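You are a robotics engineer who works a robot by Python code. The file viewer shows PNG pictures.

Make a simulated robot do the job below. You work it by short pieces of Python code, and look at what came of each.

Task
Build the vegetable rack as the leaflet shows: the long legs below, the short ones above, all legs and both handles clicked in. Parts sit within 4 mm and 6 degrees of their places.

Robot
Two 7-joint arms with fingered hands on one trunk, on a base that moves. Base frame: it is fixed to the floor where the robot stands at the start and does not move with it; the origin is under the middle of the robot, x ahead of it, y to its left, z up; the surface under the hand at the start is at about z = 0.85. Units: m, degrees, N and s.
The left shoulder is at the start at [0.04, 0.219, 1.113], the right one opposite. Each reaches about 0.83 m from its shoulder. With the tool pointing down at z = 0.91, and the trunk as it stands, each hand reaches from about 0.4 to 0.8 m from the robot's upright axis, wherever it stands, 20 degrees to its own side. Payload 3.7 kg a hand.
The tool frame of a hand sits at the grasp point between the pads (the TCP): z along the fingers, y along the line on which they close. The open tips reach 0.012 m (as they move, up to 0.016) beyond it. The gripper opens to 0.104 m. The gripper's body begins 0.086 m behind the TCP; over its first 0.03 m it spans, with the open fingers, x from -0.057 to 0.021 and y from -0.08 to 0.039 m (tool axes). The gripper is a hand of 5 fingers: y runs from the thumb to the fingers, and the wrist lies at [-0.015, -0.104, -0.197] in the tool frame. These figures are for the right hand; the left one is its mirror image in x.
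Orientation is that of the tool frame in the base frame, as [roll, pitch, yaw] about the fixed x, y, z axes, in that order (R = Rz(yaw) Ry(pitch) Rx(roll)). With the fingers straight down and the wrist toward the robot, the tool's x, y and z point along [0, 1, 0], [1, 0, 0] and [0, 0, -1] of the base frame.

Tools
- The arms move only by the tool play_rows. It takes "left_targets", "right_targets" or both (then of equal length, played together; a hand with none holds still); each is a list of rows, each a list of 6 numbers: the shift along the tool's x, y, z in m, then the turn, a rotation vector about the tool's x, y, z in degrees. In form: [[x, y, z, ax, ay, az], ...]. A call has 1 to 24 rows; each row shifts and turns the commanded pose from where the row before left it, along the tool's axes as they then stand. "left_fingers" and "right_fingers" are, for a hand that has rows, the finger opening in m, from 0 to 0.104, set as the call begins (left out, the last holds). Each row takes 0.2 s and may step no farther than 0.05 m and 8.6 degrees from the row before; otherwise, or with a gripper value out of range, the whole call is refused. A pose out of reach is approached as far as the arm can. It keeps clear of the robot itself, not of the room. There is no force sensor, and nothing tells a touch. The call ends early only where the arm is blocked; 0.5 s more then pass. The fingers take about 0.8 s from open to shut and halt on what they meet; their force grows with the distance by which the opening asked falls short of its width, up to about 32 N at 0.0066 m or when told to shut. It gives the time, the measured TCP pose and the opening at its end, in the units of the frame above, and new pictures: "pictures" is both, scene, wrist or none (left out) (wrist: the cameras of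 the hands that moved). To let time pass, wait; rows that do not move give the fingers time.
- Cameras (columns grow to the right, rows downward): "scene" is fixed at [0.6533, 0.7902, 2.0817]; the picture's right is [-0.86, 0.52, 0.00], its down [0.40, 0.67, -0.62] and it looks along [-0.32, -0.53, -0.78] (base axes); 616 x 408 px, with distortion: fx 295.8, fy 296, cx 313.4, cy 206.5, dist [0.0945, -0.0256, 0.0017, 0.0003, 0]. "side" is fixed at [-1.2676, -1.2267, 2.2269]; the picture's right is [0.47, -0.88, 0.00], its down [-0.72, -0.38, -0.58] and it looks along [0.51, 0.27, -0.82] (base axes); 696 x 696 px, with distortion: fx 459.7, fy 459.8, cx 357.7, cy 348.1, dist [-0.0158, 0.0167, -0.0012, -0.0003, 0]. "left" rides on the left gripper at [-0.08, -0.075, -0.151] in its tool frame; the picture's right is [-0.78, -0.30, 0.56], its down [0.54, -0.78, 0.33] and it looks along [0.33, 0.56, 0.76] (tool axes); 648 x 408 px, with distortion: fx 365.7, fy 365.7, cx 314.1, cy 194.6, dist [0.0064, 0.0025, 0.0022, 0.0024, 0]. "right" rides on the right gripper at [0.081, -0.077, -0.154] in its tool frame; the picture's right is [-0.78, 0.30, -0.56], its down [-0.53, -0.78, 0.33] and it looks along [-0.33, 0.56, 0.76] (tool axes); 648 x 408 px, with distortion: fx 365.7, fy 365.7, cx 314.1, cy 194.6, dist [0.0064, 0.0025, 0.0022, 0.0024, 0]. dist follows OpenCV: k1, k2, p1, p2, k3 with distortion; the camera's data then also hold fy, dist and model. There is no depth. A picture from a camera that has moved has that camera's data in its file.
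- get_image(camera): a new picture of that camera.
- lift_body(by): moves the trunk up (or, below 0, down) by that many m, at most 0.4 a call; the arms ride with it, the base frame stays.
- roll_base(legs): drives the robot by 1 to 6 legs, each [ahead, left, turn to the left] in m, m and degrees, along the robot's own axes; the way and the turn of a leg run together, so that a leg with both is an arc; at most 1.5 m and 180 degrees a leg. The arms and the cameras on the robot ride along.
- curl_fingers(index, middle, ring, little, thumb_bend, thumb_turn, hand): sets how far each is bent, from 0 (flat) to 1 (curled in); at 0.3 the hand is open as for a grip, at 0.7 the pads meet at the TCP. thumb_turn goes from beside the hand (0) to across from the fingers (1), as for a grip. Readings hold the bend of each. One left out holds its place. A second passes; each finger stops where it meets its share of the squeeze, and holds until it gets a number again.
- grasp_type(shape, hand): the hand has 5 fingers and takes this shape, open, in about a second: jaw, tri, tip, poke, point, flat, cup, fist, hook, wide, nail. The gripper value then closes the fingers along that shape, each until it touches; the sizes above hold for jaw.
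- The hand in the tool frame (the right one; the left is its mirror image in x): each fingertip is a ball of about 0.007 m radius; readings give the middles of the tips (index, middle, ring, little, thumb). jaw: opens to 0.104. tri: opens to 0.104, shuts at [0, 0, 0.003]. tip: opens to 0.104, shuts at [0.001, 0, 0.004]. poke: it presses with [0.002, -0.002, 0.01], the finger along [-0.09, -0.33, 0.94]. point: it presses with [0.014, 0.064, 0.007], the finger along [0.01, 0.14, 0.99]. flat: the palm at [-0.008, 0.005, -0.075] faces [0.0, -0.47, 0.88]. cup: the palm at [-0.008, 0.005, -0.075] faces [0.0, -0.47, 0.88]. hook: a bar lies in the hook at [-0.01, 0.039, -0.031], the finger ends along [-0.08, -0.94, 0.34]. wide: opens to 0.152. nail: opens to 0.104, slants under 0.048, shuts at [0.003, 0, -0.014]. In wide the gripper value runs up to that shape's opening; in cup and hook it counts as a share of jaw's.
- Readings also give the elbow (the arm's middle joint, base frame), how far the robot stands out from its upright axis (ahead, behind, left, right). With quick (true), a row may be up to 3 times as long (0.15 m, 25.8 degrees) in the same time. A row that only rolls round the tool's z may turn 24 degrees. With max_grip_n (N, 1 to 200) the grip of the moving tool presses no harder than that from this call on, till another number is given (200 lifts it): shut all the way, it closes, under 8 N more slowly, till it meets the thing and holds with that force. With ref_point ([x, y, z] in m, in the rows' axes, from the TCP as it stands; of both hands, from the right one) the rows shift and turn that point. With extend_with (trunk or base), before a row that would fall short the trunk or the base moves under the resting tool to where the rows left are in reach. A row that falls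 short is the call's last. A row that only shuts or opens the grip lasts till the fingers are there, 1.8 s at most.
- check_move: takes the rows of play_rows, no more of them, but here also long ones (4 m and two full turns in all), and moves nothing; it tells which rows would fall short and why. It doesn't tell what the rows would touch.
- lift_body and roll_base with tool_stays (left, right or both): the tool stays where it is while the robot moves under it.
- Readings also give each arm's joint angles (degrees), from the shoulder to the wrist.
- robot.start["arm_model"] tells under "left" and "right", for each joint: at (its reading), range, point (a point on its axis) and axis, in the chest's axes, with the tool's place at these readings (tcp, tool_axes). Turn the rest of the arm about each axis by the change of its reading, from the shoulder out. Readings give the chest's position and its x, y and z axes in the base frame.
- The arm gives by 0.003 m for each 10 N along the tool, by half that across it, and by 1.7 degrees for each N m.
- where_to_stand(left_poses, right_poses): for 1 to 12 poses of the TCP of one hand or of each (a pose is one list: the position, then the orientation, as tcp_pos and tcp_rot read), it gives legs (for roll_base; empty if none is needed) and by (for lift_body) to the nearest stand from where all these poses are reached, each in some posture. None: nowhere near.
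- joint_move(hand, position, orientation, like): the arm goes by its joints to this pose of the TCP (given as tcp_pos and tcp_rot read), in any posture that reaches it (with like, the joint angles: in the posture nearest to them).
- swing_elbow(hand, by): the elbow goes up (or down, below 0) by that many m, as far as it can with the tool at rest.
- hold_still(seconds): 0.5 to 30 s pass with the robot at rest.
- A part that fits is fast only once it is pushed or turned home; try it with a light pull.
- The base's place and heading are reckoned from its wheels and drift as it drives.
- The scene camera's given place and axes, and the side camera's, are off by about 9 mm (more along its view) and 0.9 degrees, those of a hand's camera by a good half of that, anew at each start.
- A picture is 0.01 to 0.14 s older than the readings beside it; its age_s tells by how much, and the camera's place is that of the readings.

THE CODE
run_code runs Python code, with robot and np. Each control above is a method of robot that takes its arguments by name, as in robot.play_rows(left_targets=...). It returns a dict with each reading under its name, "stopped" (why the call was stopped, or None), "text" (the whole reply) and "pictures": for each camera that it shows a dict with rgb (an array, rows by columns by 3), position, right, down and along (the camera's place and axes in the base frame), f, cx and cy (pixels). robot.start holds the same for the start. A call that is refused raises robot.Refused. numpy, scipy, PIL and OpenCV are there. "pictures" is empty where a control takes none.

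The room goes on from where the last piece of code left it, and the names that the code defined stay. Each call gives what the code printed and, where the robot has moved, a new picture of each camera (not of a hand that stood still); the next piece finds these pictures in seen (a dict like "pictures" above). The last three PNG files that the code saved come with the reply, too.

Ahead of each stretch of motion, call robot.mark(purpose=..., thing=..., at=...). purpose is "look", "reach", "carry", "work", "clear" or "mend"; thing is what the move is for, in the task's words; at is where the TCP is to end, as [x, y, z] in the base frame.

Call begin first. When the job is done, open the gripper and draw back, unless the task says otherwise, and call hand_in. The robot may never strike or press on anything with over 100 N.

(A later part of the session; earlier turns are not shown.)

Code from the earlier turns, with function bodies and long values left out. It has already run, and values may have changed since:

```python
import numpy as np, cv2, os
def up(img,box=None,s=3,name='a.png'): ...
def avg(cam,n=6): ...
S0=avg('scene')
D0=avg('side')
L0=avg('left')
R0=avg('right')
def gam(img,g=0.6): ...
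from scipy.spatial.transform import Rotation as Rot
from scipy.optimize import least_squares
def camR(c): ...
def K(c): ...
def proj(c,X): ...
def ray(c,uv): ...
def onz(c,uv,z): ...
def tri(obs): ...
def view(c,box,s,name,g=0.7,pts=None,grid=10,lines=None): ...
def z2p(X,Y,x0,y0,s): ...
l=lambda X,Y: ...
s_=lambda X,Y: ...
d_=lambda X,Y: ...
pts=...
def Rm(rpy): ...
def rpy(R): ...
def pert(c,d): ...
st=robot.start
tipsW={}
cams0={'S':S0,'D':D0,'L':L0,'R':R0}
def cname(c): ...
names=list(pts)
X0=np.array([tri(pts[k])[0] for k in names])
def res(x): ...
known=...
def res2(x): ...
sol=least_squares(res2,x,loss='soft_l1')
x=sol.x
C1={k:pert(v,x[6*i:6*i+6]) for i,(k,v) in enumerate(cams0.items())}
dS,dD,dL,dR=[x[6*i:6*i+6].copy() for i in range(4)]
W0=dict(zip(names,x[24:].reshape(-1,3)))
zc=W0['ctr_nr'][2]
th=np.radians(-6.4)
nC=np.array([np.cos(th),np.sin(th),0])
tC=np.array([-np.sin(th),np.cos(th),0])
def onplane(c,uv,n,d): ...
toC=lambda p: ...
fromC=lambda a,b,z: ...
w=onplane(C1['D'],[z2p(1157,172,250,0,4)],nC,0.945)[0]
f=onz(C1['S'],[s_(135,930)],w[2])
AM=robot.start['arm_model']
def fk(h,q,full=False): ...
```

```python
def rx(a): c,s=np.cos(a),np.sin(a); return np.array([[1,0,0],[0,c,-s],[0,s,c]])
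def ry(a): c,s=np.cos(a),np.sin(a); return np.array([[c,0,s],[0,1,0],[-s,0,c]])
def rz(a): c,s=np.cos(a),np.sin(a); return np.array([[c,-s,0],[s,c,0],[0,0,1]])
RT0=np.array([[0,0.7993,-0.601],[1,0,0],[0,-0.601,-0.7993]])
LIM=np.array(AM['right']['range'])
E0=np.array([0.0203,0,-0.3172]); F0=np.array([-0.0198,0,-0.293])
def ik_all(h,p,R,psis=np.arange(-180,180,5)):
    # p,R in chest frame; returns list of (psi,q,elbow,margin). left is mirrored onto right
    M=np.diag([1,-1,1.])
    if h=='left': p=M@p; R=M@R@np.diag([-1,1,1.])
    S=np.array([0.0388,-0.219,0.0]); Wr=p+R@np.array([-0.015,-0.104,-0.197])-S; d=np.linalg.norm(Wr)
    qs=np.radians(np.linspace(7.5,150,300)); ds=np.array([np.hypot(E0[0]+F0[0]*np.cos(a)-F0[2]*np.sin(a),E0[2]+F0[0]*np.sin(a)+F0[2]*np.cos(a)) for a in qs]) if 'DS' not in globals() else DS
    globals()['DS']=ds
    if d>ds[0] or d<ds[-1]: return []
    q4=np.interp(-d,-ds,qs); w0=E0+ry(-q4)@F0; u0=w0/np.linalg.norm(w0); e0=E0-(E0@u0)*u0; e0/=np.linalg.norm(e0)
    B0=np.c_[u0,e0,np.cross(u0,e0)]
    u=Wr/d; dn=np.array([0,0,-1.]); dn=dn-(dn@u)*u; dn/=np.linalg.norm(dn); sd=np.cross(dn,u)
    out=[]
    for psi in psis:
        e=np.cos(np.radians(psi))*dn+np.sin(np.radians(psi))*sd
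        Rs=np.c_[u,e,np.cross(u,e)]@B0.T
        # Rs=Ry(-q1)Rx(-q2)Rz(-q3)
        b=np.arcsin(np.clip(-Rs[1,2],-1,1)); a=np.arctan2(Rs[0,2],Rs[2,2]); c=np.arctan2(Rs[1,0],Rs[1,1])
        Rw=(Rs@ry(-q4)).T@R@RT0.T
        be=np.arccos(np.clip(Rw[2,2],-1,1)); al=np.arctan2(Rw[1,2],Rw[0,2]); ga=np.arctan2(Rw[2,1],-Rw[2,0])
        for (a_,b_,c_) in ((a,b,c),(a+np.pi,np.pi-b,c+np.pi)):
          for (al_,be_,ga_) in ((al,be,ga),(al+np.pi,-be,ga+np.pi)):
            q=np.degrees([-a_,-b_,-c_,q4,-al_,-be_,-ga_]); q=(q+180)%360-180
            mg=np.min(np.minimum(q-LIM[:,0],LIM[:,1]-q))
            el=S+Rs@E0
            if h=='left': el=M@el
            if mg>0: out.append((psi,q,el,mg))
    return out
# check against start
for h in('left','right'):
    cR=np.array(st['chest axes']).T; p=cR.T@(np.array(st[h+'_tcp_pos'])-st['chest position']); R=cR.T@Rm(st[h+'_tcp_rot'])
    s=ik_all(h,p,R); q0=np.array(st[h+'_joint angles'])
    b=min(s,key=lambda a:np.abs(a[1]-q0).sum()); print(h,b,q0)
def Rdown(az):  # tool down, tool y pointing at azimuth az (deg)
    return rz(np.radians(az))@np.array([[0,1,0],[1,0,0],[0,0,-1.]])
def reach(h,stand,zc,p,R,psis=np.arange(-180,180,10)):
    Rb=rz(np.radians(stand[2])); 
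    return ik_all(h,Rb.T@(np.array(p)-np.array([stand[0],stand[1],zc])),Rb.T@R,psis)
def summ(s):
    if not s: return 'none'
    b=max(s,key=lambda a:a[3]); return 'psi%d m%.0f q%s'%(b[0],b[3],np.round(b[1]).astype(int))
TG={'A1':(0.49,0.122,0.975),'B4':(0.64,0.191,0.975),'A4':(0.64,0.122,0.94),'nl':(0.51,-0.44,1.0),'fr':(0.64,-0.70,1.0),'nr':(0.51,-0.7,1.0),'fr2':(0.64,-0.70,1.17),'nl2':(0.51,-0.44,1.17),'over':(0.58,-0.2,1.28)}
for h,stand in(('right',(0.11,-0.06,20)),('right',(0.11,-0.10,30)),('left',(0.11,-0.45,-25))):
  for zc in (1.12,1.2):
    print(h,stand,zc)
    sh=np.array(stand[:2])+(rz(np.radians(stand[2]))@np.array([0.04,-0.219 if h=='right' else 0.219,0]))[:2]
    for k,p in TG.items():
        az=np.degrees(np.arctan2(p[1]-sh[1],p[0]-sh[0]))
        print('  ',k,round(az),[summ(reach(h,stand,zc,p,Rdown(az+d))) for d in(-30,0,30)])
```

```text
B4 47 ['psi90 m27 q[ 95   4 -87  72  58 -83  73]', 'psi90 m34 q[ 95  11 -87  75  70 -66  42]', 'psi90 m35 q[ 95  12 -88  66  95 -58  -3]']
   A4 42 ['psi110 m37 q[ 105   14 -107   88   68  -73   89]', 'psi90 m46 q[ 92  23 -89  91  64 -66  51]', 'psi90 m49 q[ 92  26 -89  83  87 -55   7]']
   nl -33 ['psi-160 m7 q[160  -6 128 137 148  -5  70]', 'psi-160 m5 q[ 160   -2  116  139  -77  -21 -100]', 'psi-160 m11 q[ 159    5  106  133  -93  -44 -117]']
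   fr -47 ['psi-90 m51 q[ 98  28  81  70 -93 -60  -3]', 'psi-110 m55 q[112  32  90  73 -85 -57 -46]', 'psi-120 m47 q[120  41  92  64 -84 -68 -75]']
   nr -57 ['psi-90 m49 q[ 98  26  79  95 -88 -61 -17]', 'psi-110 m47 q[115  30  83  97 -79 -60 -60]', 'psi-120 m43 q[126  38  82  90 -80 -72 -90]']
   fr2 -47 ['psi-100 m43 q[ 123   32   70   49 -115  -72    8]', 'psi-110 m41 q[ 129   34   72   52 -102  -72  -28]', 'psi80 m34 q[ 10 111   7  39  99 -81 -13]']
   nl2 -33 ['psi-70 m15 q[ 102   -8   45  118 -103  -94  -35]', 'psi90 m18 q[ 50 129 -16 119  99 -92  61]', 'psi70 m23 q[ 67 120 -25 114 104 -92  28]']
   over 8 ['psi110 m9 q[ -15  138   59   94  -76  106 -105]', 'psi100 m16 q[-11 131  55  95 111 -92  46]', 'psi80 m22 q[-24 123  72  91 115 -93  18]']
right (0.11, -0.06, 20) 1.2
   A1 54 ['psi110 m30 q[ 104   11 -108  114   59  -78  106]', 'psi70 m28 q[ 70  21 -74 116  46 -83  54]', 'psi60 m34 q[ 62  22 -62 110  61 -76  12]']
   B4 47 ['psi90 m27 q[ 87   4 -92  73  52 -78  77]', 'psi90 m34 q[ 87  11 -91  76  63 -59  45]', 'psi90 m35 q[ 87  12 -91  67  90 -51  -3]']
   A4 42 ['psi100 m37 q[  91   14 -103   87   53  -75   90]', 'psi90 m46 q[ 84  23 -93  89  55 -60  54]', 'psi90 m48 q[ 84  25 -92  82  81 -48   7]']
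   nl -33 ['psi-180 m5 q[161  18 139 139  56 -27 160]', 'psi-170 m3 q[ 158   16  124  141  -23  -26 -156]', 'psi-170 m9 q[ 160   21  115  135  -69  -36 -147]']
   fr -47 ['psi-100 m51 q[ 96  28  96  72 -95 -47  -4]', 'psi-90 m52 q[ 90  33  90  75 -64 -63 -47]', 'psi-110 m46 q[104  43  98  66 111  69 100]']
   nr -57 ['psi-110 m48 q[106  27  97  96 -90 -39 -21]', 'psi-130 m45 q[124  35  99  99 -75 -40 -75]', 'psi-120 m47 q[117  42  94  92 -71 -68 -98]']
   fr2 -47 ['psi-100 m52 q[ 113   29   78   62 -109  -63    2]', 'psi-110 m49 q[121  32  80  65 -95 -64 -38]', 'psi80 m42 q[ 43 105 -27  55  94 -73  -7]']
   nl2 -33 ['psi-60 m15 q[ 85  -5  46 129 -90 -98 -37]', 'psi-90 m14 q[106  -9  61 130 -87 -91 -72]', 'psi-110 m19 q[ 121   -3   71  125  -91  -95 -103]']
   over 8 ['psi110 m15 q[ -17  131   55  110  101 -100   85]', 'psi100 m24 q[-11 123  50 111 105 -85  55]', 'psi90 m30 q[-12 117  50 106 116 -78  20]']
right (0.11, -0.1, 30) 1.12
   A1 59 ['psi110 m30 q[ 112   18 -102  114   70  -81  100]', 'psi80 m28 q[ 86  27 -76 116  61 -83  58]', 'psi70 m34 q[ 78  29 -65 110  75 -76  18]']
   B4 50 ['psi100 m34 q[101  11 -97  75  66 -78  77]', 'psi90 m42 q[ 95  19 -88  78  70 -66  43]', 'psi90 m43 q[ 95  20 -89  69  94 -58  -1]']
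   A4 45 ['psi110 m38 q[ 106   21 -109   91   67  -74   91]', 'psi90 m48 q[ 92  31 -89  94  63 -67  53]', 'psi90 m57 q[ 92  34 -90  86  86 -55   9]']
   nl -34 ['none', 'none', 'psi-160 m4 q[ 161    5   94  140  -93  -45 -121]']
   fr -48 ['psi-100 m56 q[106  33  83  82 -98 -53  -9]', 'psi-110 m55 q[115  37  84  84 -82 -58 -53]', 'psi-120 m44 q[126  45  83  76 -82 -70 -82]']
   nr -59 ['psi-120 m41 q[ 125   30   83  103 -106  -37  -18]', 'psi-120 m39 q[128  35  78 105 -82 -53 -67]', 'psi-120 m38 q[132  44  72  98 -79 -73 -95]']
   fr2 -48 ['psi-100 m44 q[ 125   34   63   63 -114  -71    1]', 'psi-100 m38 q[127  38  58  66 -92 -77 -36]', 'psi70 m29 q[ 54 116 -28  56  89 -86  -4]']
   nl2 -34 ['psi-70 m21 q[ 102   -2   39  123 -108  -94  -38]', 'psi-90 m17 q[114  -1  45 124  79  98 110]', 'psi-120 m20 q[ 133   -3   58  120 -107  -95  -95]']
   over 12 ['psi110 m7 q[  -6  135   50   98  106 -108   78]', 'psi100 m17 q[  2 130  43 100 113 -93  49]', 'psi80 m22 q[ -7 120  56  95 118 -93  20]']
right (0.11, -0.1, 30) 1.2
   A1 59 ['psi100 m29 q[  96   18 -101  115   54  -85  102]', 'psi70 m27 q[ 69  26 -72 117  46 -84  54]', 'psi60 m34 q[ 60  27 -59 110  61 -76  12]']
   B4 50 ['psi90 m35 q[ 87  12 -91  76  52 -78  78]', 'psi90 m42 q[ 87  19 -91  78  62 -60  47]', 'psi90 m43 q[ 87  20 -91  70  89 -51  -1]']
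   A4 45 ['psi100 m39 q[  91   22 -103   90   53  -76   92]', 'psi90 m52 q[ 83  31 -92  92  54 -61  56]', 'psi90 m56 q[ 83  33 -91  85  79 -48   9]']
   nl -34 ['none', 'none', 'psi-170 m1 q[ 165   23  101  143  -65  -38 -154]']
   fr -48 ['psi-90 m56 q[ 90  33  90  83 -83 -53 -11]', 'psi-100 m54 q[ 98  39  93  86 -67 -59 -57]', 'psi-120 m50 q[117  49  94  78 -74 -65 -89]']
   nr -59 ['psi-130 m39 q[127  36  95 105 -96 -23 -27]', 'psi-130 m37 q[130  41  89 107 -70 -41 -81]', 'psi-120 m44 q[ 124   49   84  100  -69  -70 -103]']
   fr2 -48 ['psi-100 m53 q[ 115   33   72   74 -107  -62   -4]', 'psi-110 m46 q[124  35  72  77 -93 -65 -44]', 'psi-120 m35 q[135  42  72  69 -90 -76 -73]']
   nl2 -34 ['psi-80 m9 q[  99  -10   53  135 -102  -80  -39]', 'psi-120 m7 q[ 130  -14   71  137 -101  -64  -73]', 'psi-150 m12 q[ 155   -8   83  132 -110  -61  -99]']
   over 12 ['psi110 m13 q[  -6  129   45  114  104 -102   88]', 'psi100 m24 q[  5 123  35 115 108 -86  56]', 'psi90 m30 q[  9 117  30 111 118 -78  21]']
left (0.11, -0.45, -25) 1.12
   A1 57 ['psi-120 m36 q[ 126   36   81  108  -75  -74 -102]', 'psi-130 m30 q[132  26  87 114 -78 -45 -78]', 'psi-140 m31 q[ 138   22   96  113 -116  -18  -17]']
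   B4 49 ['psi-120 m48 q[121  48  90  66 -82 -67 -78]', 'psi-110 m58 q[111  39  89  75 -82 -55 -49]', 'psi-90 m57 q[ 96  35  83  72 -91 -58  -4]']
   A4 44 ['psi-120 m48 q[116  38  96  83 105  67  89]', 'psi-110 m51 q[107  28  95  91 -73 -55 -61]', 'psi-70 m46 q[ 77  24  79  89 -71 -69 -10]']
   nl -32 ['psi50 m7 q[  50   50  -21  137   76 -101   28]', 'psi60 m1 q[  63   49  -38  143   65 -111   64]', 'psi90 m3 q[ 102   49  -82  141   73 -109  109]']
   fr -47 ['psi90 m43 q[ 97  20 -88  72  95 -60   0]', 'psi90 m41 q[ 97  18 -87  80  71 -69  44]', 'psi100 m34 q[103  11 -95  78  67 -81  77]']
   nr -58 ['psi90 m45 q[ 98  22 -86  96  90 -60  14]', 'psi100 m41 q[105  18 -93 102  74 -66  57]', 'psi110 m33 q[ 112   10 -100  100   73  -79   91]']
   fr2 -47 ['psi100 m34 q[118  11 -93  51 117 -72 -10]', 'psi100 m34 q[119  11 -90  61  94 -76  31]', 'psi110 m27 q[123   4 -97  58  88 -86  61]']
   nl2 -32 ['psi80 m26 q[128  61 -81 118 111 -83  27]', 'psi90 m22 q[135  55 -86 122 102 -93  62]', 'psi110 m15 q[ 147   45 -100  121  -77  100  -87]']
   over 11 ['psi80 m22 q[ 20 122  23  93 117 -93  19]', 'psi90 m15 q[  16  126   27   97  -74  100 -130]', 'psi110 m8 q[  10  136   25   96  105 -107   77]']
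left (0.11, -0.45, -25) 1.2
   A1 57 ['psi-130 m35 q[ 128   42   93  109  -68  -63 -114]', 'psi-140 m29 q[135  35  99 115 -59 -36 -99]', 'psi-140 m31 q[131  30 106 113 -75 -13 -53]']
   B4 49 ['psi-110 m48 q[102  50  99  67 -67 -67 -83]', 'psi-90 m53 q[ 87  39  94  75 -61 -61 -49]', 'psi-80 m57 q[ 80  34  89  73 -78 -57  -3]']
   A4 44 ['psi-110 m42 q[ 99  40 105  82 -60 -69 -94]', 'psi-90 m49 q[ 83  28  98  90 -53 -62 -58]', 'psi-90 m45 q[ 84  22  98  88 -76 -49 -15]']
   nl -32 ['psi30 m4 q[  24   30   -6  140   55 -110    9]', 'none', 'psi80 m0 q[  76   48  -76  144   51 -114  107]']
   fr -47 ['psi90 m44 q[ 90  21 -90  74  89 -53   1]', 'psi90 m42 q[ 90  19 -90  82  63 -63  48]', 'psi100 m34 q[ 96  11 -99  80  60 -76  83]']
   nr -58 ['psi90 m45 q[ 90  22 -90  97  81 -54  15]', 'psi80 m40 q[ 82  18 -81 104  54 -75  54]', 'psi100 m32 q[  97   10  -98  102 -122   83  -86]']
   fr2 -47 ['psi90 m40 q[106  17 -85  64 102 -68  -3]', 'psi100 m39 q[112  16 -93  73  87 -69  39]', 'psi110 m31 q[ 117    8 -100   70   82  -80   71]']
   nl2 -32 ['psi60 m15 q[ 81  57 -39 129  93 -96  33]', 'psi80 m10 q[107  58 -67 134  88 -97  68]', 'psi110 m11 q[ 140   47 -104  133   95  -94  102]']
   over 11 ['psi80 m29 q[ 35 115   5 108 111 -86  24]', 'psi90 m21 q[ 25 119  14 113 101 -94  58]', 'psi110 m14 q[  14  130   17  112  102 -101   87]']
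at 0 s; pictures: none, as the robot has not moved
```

```python
from scipy.spatial.transform import Slerp
STATE=dict(robot.start)
def upd(r):
    global STATE
    for k,v in r.items():
        if k not in('pictures','text'): STATE[k]=v
    return r
def pose(h): return np.array(STATE[h+'_tcp_pos']),Rm(STATE[h+'_tcp_rot'])
def ang(Ra,Rb): return np.degrees(np.linalg.norm(Rot.from_matrix(Ra.T@Rb).as_rotvec()))
def dense(p0,R0,wps,blend=0.03):
    # polyline through waypoints, corners rounded; returns arrays of poses and 'cost' (rows at full speed)
    P=[p0]+[np.array(w[0],float) for w in wps]; Rs=[R0]+[w[1] for w in wps]
    c=[0]
    for i in range(len(wps)): c.append(c[-1]+max(np.linalg.norm(P[i+1]-P[i])/0.05,ang(Rs[i],Rs[i+1])/8.6,1e-4))
    c=np.array(c); u=np.linspace(0,c[-1],400)
    PP=np.array([np.interp(u,c,np.array(P)[:,k]) for k in range(3)]).T
    RV=Slerp(c,Rot.from_matrix(np.array(Rs)))(np.clip(u,0,c[-1])).as_quat()
    for i in range(1,len(RV)):
        if RV[i]@RV[i-1]<0: RV[i]*=-1
    w=int(blend/0.05/(c[-1]/399)) if len(wps)>1 else 0
    if w>0:
        P2=PP.copy();Q2=RV.copy()
        for i in range(400):
            k=min(w,i,399-i); P2[i]=PP[i-k:i+k+1].mean(0); Q2[i]=RV[i-k:i+k+1].mean(0)
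        PP,RV=P2,Q2
    return PP,Rot.from_quat(RV).as_matrix(),c[-1]
def prof(n):
    v=np.ones(n)
    if n>=3: v[0]=v[-1]=0.5
    if n>=8: v[0]=v[-1]=0.35; v[1]=v[-2]=0.75
    return np.cumsum(v)/v.sum(),v.sum()
def mkrows(p0,R0,poses):
    rows=[];p,R=p0,R0
    for q,Q in poses:
        rows.append([float(a) for a in np.r_[R.T@(q-p),np.degrees(Rot.from_matrix(R.T@Q).as_rotvec())]]); p,R=q,Q
    return rows
def plan(left=None,right=None,speed=0.9,n=None,blend=0.03,start=None):
    D={}
    for h,w in(('left',left),('right',right)):
        if w is not None:
            p0,R0=(start or {}).get(h) or pose(h); D[h]=(p0,R0)+dense(p0,R0,w,blend)
    c=max(d[4] for d in D.values())
    if n is None:
        n=1
        while prof(n)[1]*speed<c: n+=1
    s=prof(n)[0]; out={};path={}
    for h,(p0,R0,PP,RR,_) in D.items():
        idx=np.round(s*399).astype(int); path[h]=[(PP[i],RR[i]) for i in idx]; out[h+'_targets']=mkrows(p0,R0,path[h])
    return out,path
def show(r=None):
    s=STATE
    print('t=%.1f'%s['clock'],'stopped:',s.get('stopped'),'base',s['robot x, y, heading'],'chest',s['chest position'])
    for h in('left','right'): print(' ',h,s[h+'_tcp_pos'],s[h+'_tcp_rot'],'w',s[h+'_gripper_width'],'q',s[h+'_joint angles'],'el',s[h+'_elbow'])
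def go(left=None,right=None,speed=0.9,n=None,blend=0.03,start=None,check=True,**kw):
    rows,path=plan(left,right,speed,n,blend,start)
    N=len(next(iter(rows.values())))
    if check and N<=24:
        c=robot.check_move(**rows)
        if 'every row is in reach' not in c['text']: print(c['text']); raise RuntimeError('not in reach')
    for i in range(0,N,24):
        r=upd(robot.play_rows(**{k:v[i:i+24] for k,v in rows.items()},**(kw if i==0 else {})))
        if r['stopped']: print('STOPPED',r['stopped']); break
    for h in path:
        p,R=pose(h); print(h,'rows',N,'err mm',np.round((p-path[h][-1][0])*1000,1),'deg %.2f'%ang(R,path[h][-1][1]))
    return r
PICS={}
def snap(tag,cams,n=4):
    for c in cams:
        q=avg(c,n); q['cam']=c; q['state']=dict(STATE); PICS[tag+'_'+c[0]+('d' if c=='side' else '')]=q
for tag,q,c in(('0_l',L0,'left'),('0_r',R0,'right'),('0_s',S0,'scene'),('0_sd',D0,'side')):
    q['cam']=c; q['state']=dict(robot.start); PICS[tag]=q
tgt=W0['B2']+[0,0,0.04]
robot.mark(purpose='reach',thing='long leg',at=[float(a) for a in (tgt[0],tgt[1],0.975)])
r=go(left=[(tgt,Rdown(-25))],left_fingers=0.042)
show(); print(r['left_fingertips'],r['left_bend'])
snap('1',['left','scene'])
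c=pert(PICS['1_l'],dL)
view(c,(200,100,520,380),4,'l.png',pts=proj(c,[W0[k] for k in names[:16]]+list(pose('left')[0]+np.array(r['left_fingertips'])@pose('left')[1].T)),grid=20)
```

```text
left rows 6 err mm [-2.9  0.  -2.5] deg 0.20
t=1.9 stopped: None base [-0.0016, -0.006, 0.0] chest [0.0007, -0.0013, 1.1136]
  left [0.5554, 0.1304, 1.048] [179.8, 0.0, 65.0] w 0.0418 q [98.3, 40.1, -77.3, 93.9, 79.2, -75.1, 30.3] el [0.2951, 0.4044, 1.1548]
  right [0.3545, -0.3417, 1.0919] [-179.8, -0.1, 90.0] w 0.1034 q [59.3, 76.6, -12.2, 127.8, -93.5, 105.9, -138.6] el [0.1172, -0.5277, 1.089]
[[-0.0057, 0.0283, 0.0041], [0.0113, 0.0291, 0.0041], [0.0274, 0.0288, 0.0005], [0.0423, 0.0307, -0.0112], [0.0, -0.0291, 0.0031]] [0.54, 0.54, 0.54, 0.54, 0.55, 1.0]
at 2 s; pictures: scene, left, side, l.png
```

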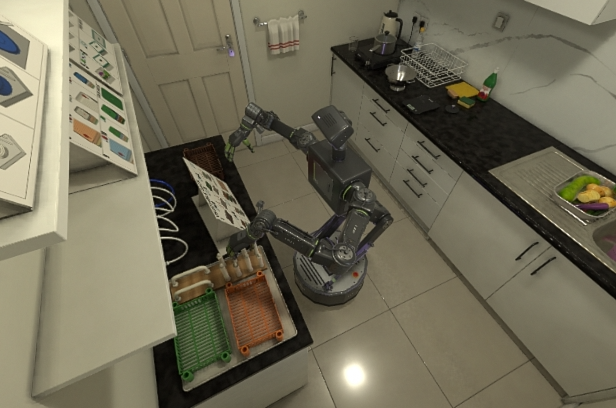

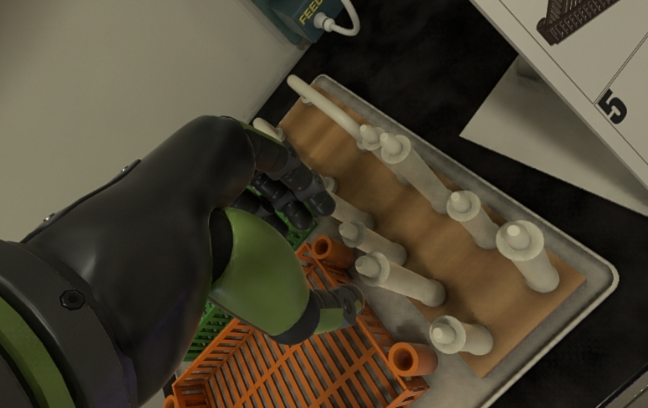

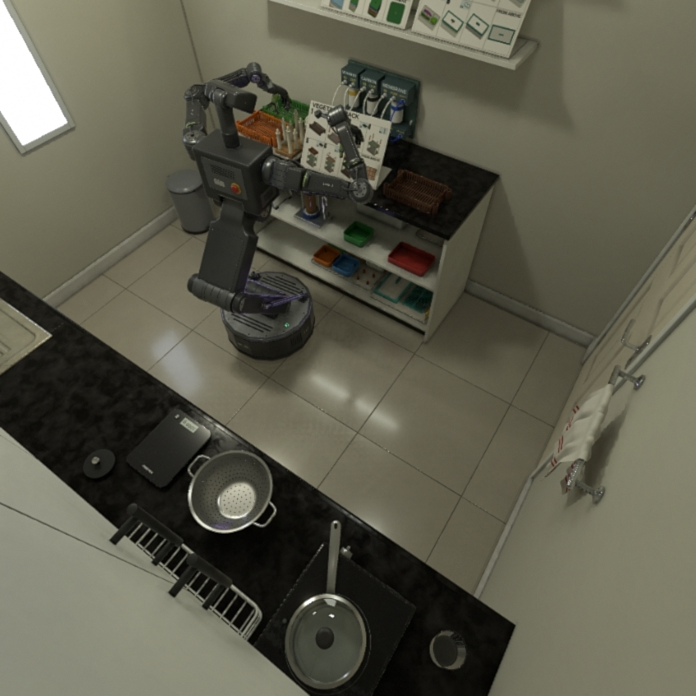

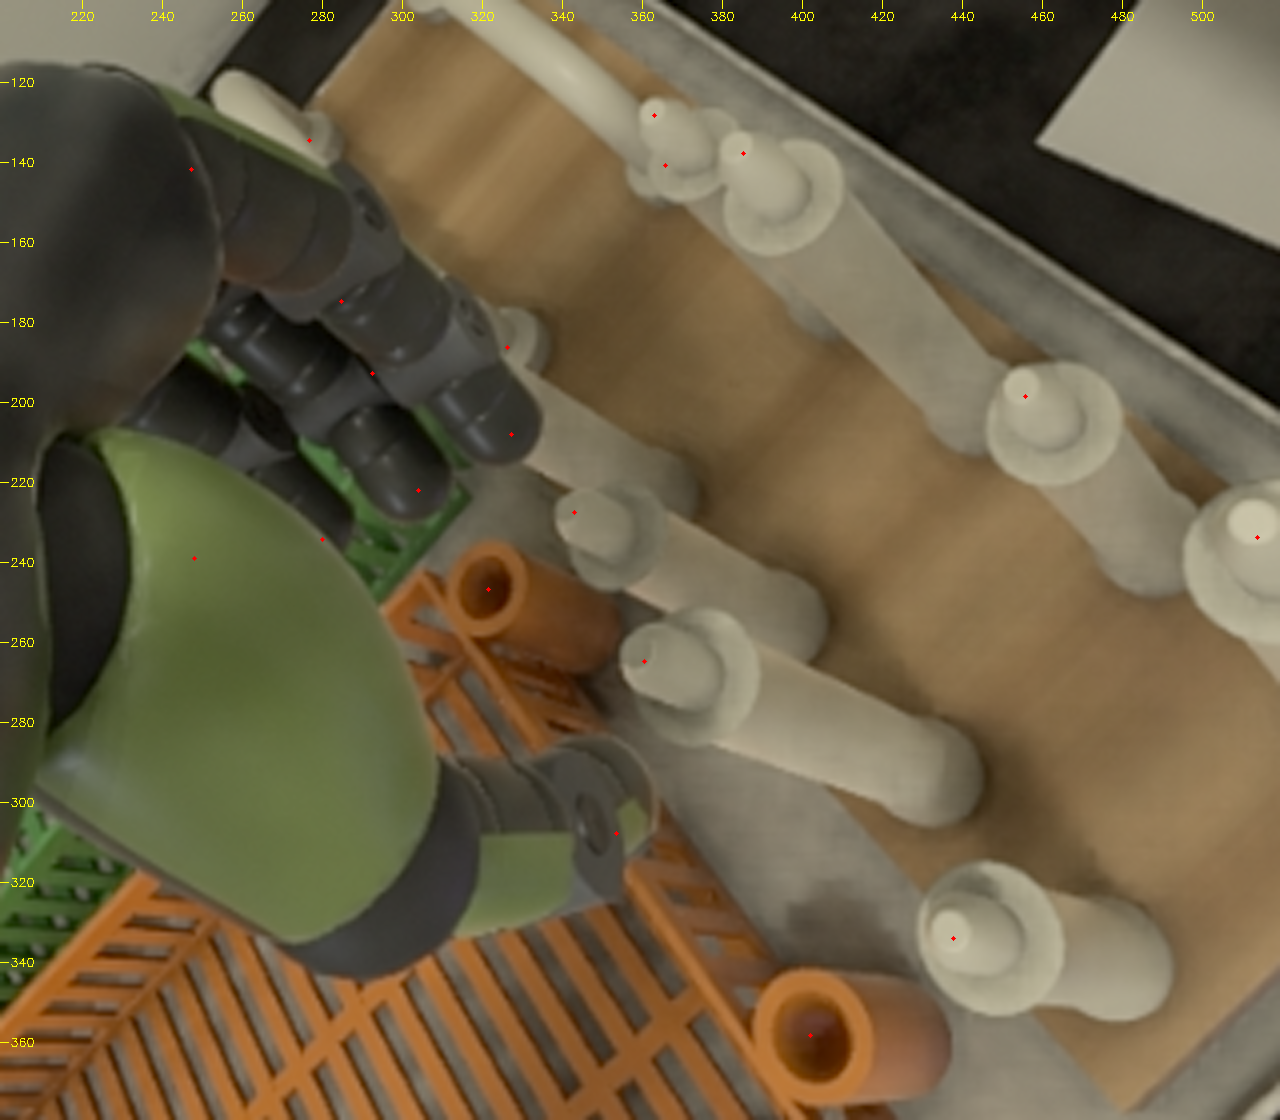

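```python
from scipy.ndimage import map_coordinates, gaussian_filter
from scipy.optimize import minimize
def grads(c):
    if '_g' not in c:
        im=np.sqrt(c['rgbf']/255.)*255
        c['_g']=(np.stack([gaussian_filter(im[...,k],0.7,order=(0,1)) for k in range(3)],-1),np.stack([gaussian_filter(im[...,k],0.7,order=(1,0)) for k in range(3)],-1))
    return c['_g']
def circ(X,r,nrm=(0,0,1),n=48,a0=0,a1=2*np.pi):
    nrm=np.array(nrm,float); nrm/=np.linalg.norm(nrm); u=np.cross([0,1,0],nrm); u/=np.linalg.norm(u); v=np.cross(nrm,u)
    a=np.linspace(a0,a1,n,endpoint=False)
    return np.array(X)+r*(np.outer(np.cos(a),u)+np.outer(np.sin(a),v))
def escore(c,uv,nv,sat=8.):
    gx,gy=grads(c); co=[uv[...,1].ravel(),uv[...,0].ravel()]
    nv=np.broadcast_to(nv,uv.shape).reshape(-1,2)
    g=np.stack([map_coordinates(gx[...,k],co,order=1,mode='constant')*nv[:,0]+map_coordinates(gy[...,k],co,order=1,mode='constant')*nv[:,1] for k in range(3)],-1)
    m=np.sqrt((g**2).mean(-1)); return np.log1p(m/sat*3).reshape(uv.shape[:-1])
def cnorm(uv):
    t=np.roll(uv,-1,0)-np.roll(uv,1,0); t/=np.linalg.norm(t,axis=1,keepdims=True); return np.c_[t[:,1],-t[:,0]]
def fitc(c,X,rs,rng=4,scale=False,nrm=(0,0,1),extra=None):
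    # circles of radii rs around X (or list extra of (dz,r)); returns image point of centre
    items=[(0,r) for r in np.atleast_1d(rs)]+(extra or [])
    nrm=np.array(nrm,float)
    U=[proj(c,circ(np.array(X)+dz*nrm,r,nrm)) for dz,r in items]; N=np.vstack([cnorm(u) for u in U]); U=np.vstack(U); c0=proj(c,X)[0]
    g=np.arange(-rng,rng+0.01,0.5); G=np.array(np.meshgrid(g,g)).reshape(2,-1).T
    best=None
    for s in (np.arange(0.8,1.21,0.04) if scale else [1.]):
        sc=escore(c,(c0+(U-c0)*s)[None]+G[:,None],N).mean(1); i=sc.argmax()
        if best is None or sc[i]>best[0]: best=(sc[i],np.r_[G[i],s])
    f=lambda p:-escore(c,c0+(U-c0)*(p[2] if scale else 1)+p[:2],N).mean()
    p0=best[1]; o=minimize(f,p0,method='Nelder-Mead',options=dict(initial_simplex=p0+np.vstack([np.zeros(3),np.diag([.3,.3,.02])]),xatol=0.01,fatol=1e-5))
    p=o.x; s=p[2] if scale else 1
    UU=(c0+(U-c0)*s+p[:2]).reshape(len(items),-1,2)
    return dict(uv=c0+p[:2],s=s,score=-o.fun,lines=[np.vstack([u,u[:1]]) for u in UU],d=p[:2])
for k in PICS: grads(PICS[k])
LEG=['A1','A2','A3','A4','B1','B2','B3','B4']
OBS={}
for tag,box,s in(('1_l',(300,110,570,390),4),('0_l',(285,80,440,295),6)):
    c=pert(PICS[tag],dL); lines=[]
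    for k in LEG:
        if k=='B4': continue
        f=fitc(c,W0[k]-[0,0,0.018],0.012,rng=5,scale=True); lines+=f['lines']; OBS[tag,k+'c']=f['uv']
        g=fitc(c,W0[k],0.003,rng=4,scale=True); lines+=g['lines']; OBS[tag,k]=g['uv']
        print(tag,k,f['d'].round(1),'rc %.4f'%(0.012*f['s']),'%.2f'%f['score'],g['d'].round(1),'rt %.4f'%(0.003*g['s']),'%.2f'%g['score'])
    for k in ['O_nr','O_fr']+(['G_nr','G_fr'] if tag=='0_l' else []):
        f=fitc(c,W0[k],0.0125,rng=3,scale=True); g=fitc(c,W0[k],0.008,rng=3,scale=True); lines+=f['lines']+g['lines']; OBS[tag,k]=(f['uv']+g['uv'])/2
        print(tag,k,f['d'].round(1),'ro %.4f'%(0.0125*f['s']),g['d'].round(1),'ri %.4f'%(0.008*g['s']))
    view(c,box,s,tag+'.png',lines=lines,grid=20)
```

```text
1_l A1 [-0.3 -2.8] rc 0.0112 1.85 [-0.9 -3.9] rt 0.0027 1.69
1_l A2 [-0.4 -2.1] rc 0.0112 1.84 [-1.  -2.9] rt 0.0030 1.66
1_l A3 [-1.1 -0.9] rc 0.0112 1.48 [-1.9 -1.6] rt 0.0030 1.42
1_l A4 [-4.7  0.1] rc 0.0115 1.17 [-0.4 -1.4] rt 0.0030 1.70
1_l B1 [ 0.  -1.8] rc 0.0113 1.92 [-0.5 -1.8] rt 0.0029 1.42
1_l B2 [-1.1 -1.9] rc 0.0114 1.27 [-2.7 -2.2] rt 0.0027 1.62
1_l B3 [-0.8 -0.5] rc 0.0114 1.20 [-2.3  4.2] rt 0.0017 1.51
1_l O_nr [-0.7 -3.2] ro 0.0105 [0.3 0.6] ri 0.0082
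1_l O_fr [-0.  -2.6] ro 0.0101 [-1.  -0.2] ri 0.0082
0_l A1 [-0.  -0.6] rc 0.0116 1.67 [-0.4 -0.6] rt 0.0028 2.01
0_l A2 [ 0.1 -1.3] rc 0.0122 1.37 [-0.3 -0.5] rt 0.0030 1.75
0_l A3 [-4.  -5.1] rc 0.0086 1.56 [-0.7 -0.3] rt 0.0033 2.01
0_l A4 [0.3 0.3] rc 0.0117 1.50 [-0.2  0.5] rt 0.0032 1.74
0_l B1 [-3.   0.3] rc 0.0105 1.47 [-0.4 -0.4] rt 0.0029 2.13
0_l B2 [ 0.2 -0.5] rc 0.0117 1.95 [-0.6 -0.3] rt 0.0035 1.91
0_l B3 [-0.2  0.4] rc 0.0117 1.93 [-5.4  3.6] rt 0.0047 2.21
0_l O_nr [-0.5 -1.3] ro 0.0098 [-0.3  0.6] ri 0.0081
0_l O_fr [-0.5 -1.2] ro 0.0100 [-1.4  1.9] ri 0.0057
0_l G_nr [-1.8  0.2] ro 0.0101 [-2.6  4.1] ri 0.0051
0_l G_fr [ 1.1 -1.6] ro 0.0111 [-0.4  0.4] ri 0.0072
at 2 s; pictures: 1_l.png, 0_l.png
```

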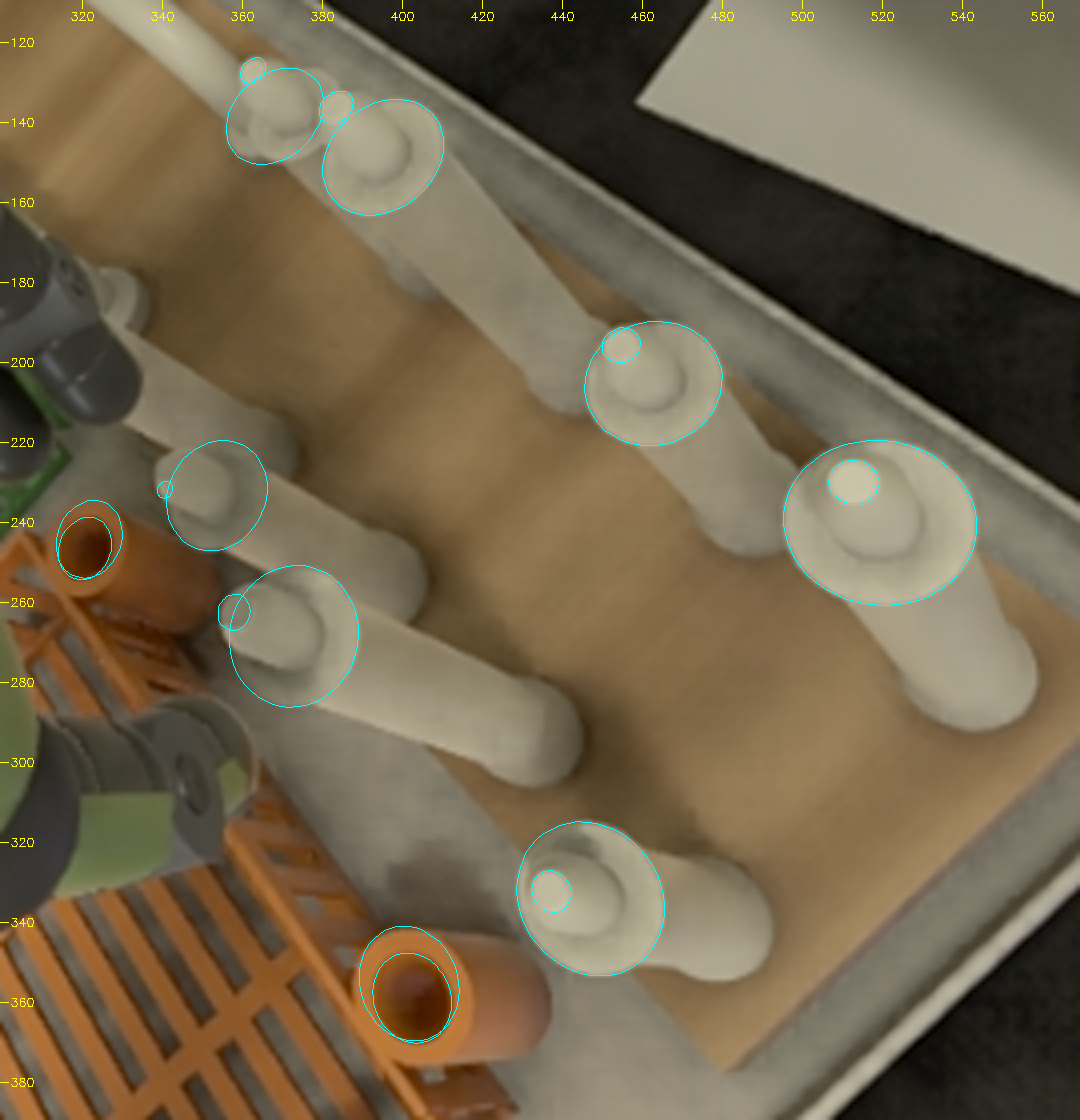

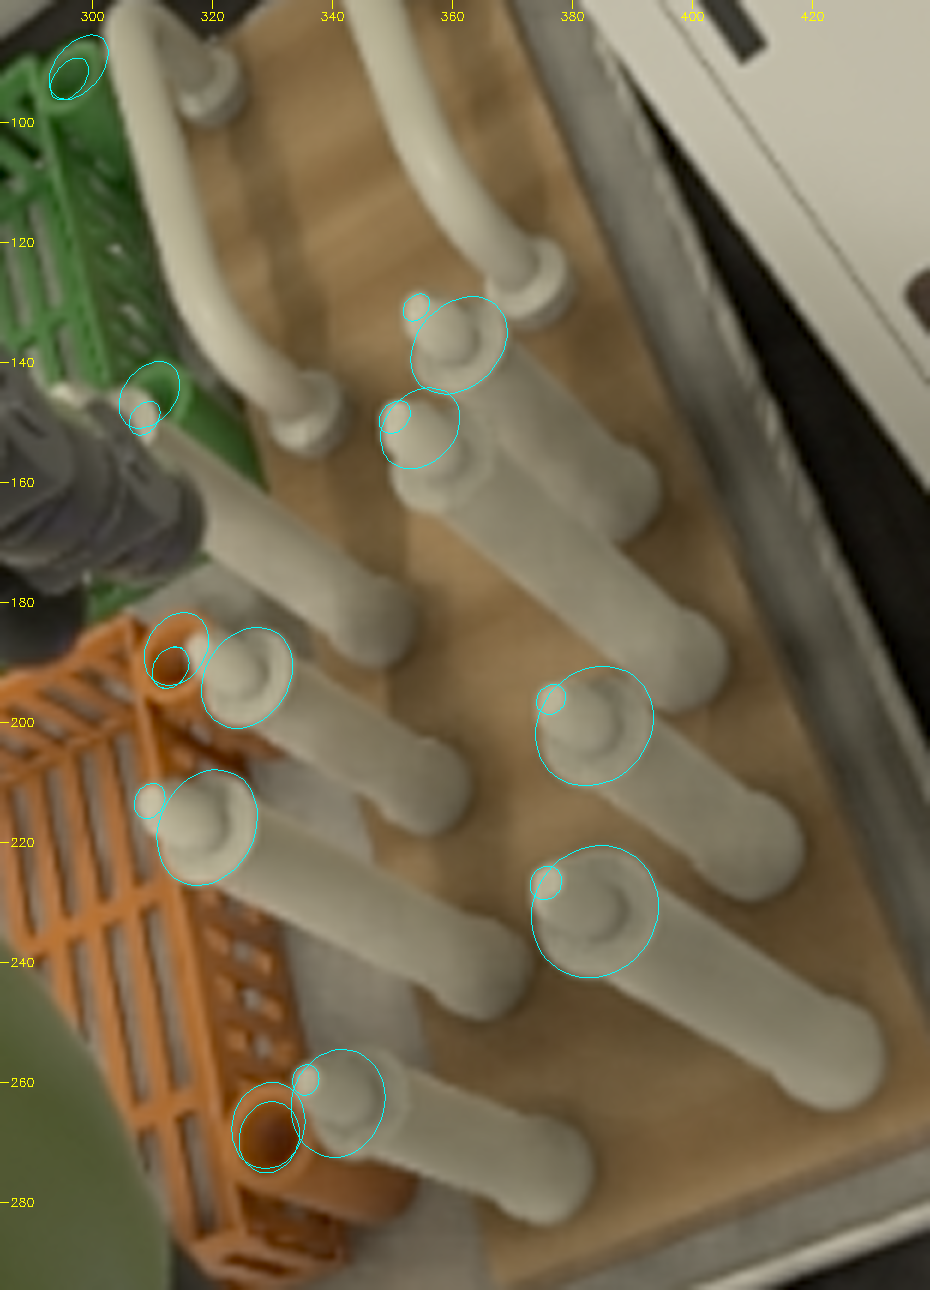

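```python
HP=0.0185
def fitleg(c,X,rng=4): return fitc(c,X,0.003,rng=rng,extra=[(-HP,0.0112),(-HP,0.0112)])
def fitsock(c,X,rng=3): return fitc(c,X,[0.008,0.0125],rng=rng)
OB=[]  # (tag,name,uv,sigma)
tagof={'S':'0_s','D':'0_sd','L':'0_l','R':'0_r'}
for k in names:
    for c,uv in pts[k]: OB.append([tagof[cname(c)],k,uv,0.6])
def setob(tag,k,uv,s):
    for o in OB:
        if o[0]==tag and o[1]==k: o[2],o[3]=uv,s; return
    OB.append([tag,k,uv,s])
for tag,ks,box,s in(('1_l',['A1','A2','A3','A4','B1','B2','B3','O_nr','O_fr'],(300,110,570,390),4),('0_l',['A1','A2','A3','A4','B1','B2','B3','O_nr','G_fr'],(285,80,440,295),6)):
    c=pert(PICS[tag],dL); lines=[]
    for k in ks:
        f=fitleg(c,W0[k],4 if tag=='1_l' else 1.5) if k in LEG else fitsock(c,W0[k],2); lines+=f['lines']; setob(tag,k,f['uv'],0.3); print(tag,k,f['d'].round(1),round(f['score'],2))
    view(c,box,s,tag+'.png',lines=lines,grid=20)
DC={'scene':dS,'side':dD,'left':dL,'right':dR}
STAND={0:np.zeros(3)}; 
for k in PICS: PICS[k]['stand']=0
def standT(c,sv):
    # odometry frame -> world: turn about the robot's place, then shift
    if c['cam'] in('scene','side'): return c
    b=np.r_[c['state']['robot x, y, heading'][:2],0]; R=rz(sv[2]); q=dict(c)
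    q['position']=b+R@(c['position']-b)+np.r_[sv[:2],0]
    for k in('right','down','along'): q[k]=R@c[k]
    return q
KN=[(tagof[c],X,uv,s) for c,X,uv,s in known]
SAMEZ=[['A1','A3','B2','B4'],['A2','A4','B1','B3'],['O_nr','O_fr','G_nr','G_fr'],['hA_n','hA_f','hB_n','hB_f'],['br_nl','br_nr','br_fr'],['leafTL','leafTR'],['leafBL','leafBR']]
ZPR={'ctr_nr':(0.85,0.005)}
W=dict(W0); PN={}
def BA(verbose=True,ksig=1.5):
    cams=list(DC); sts=[s for s in STAND if s!=0]; nm=sorted({o[1] for o in OB}); tags=sorted({o[0] for o in OB if PICS[o[0]]['cam'] in('left','right')})
    i1=24; i2=i1+3*len(sts); i3=i2+6*len(tags)
    x0=np.r_[np.concatenate([DC[c] for c in cams]),np.concatenate([STAND[s] for s in sts]+[np.zeros(0)]),np.zeros(6*len(tags)),np.concatenate([W[k] for k in nm])]
    bytag={}
    for o in OB: bytag.setdefault(o[0],[]).append(o)
    pre={t:(np.array([nm.index(o[1]) for o in v]),cv2.undistortPoints(np.array([o[2] for o in v],float).reshape(-1,1,2),K(PICS[t]),np.array(PICS[t]['dist'],float)).reshape(-1,2),np.array([o[3] for o in v])) for t,v in bytag.items()}
    lite={t:{k:PICS[t][k] for k in('position','right','down','along','f','fy','cx','cy','dist','cam','state','stand')} for t in set(bytag)|{k[0] for k in KN}}
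    def cam(t,x,noise=True):
        c=lite[t]; i=cams.index(c['cam']); d=x[6*i:6*i+6].copy()
        if noise and t in tags: j=tags.index(t); d=d+x[i2+6*j:i2+6*j+6]
        return pert(c,d)
    def f(x,out=None):
        X=x[i3:].reshape(-1,3); r=[]
        for t,(ii,un,sg) in pre.items():
            c=cam(t,x); s=c['stand']
            if s!=0: c=standT(c,x[i1+3*sts.index(s):i1+3*sts.index(s)+3])
            Xc=(X[ii]-c['position'])@camR(c); e=(Xc[:,:2]/Xc[:,2:]-un)*c['f']
            if out is not None: out[t]=dict(zip([nm[i] for i in ii],e))
            r.append((e/sg[:,None]).ravel())
        for t,Xk,uv,s in KN: r.append((proj(cam(t,x,False),Xk)[0]-uv)/(s*ksig if s>=2 else s))
        for i,k in enumerate(cams):
            sp,sr=(0.006,np.radians(0.6)) if k in('scene','side') else (0.004,np.radians(0.4))
            r+=[x[6*i:6*i+3]/sp,x[6*i+3:6*i+6]/sr]
        r.append((x[i1:i2].reshape(-1,3)/[0.02,0.02,0.02]).ravel())
        r.append((x[i2:i3].reshape(-1,6)/([0.0003]*3+[np.radians(0.07)]*3)).ravel())
        Z=dict(zip(nm,X[:,2]))
        for g in SAMEZ:
            g=[a for a in g if a in Z]; r.append(np.array([(Z[a]-Z[g[0]])/0.0005 for a in g[1:]]))
        r.append(np.array([(Z[a]-z)/s for a,(z,s) in ZPR.items() if a in Z]))
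        return np.concatenate(r)
    sol=least_squares(f,x0,loss='soft_l1',x_scale=0.001,max_nfev=30); x=sol.x
    cov=np.linalg.inv(sol.jac.T@sol.jac); sd=np.sqrt(np.diag(cov))
    for i,c in enumerate(cams):
        DC[c]=x[6*i:6*i+6].copy()
        if verbose: print(c,(DC[c][:3]*1000).round(1),np.degrees(DC[c][3:]).round(2),'+-',(sd[6*i:6*i+3]*1000).round(1),np.degrees(sd[6*i+3:6*i+6]).round(2))
    for i,s in enumerate(sts): STAND[s]=x[i1+3*i:i1+3*i+3].copy()
    for k,X in zip(nm,x[i3:].reshape(-1,3)): W[k]=X.copy()
    out={}; f(x,out)
    if verbose:
        for t,v in out.items():
            e=np.array(list(v.values())); w=max(v,key=lambda k:np.linalg.norm(v[k])); print(t,len(e),'rms %.2f'%np.sqrt((e**2).mean()),'worst',w,v[w].round(1))
    return out
def C(tag):  # calibrated camera in the odometry frame of its stand
    c=PICS[tag]; grads(c); return pert(c,DC[c['cam']])
o=BA()
for k in LEG+['O_nr','O_fr']: print(k,W[k],toC(W[k]))
```

```text
1_l A1 [-0.5 -3.3] 1.73
1_l A2 [-0.6 -2.4] 1.75
1_l A3 [-1.5 -1.4] 1.44
1_l A4 [-0.2 -0.7] 1.24
1_l B1 [-0.3 -1.9] 1.74
1_l B2 [-1.8 -2.3] 1.24
1_l B3 [-1.4 -0.8] 1.14
1_l O_nr [0.2 0.4] 1.92
1_l O_fr [-1.  -0.2] 1.86
0_l A1 [-0.2 -0.7] 1.74
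0_l A2 [-0.  -0.2] 1.39
0_l A3 [-0.7 -0.2] 1.44
0_l A4 [-0.   0.5] 1.55
0_l B1 [ 0.  -0.1] 1.57
0_l B2 [-0.1 -0.4] 1.87
0_l B3 [-0.4  0.3] 1.89
0_l O_nr [-0.5  0.7] 1.94
0_l G_fr [-0.1  0.3] 1.84
scene [-2.7 -0.3  4.7] [0.09 0.94 0.2 ] +- [5.  4.7 5.9] [0.19 0.22 0.22]
side [1.  3.3 1.3] [-0.34  0.58  0.39] +- [5.9 6.7 5.8] [0.16 0.17 0.22]
left [-6.5  4.2 -9.6] [ 0.17 -0.32 -0.2 ] +- [1.4 1.3 2.4] [0.22 0.22 0.27]
right [ 0.2 -1.2 -6.9] [0.07 0.18 0.01] +- [1.8 1.7 3.6] [0.34 0.35 0.36]
0_l 18 rms 0.16 worst O_fr [-0.4  0.4]
0_s 24 rms 0.35 worst leafTL [0.4 0.9]
0_sd 14 rms 0.39 worst leafBL [-0.3  1.3]
0_r 3 rms 0.11 worst leafTR [ 0.1 -0.1]
1_l 9 rms 0.06 worst B3 [0.1 0.1]
A1 [0.5011 0.0668 1.0123] [0.4905 0.1222 1.0123]
A2 [0.5503 0.0609 0.9774] [0.5401 0.1218 0.9774]
A3 [0.5992 0.0554 1.0124] [0.5893 0.1218 1.0124]
A4 [0.6488 0.0495 0.9774] [0.6392 0.1215 0.9774]
B1 [0.5091 0.1352 0.9774] [0.4908 0.1911 0.9774]
B2 [0.5585 0.1297 1.0122] [0.5405 0.1912 1.0122]
B3 [0.6077 0.1239 0.9774] [0.5901 0.1909 0.9774]
B4 [0.6572 0.1168 1.0123] [0.6401 0.1893 1.0123]
O_nr [0.5365 0.182  0.9048] [0.5129 0.2407 0.9048]
O_fr [0.6641 0.1617 0.9048] [0.6419 0.2347 0.9048]
at 2 s; pictures: 1_l.png, 0_l.png
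```

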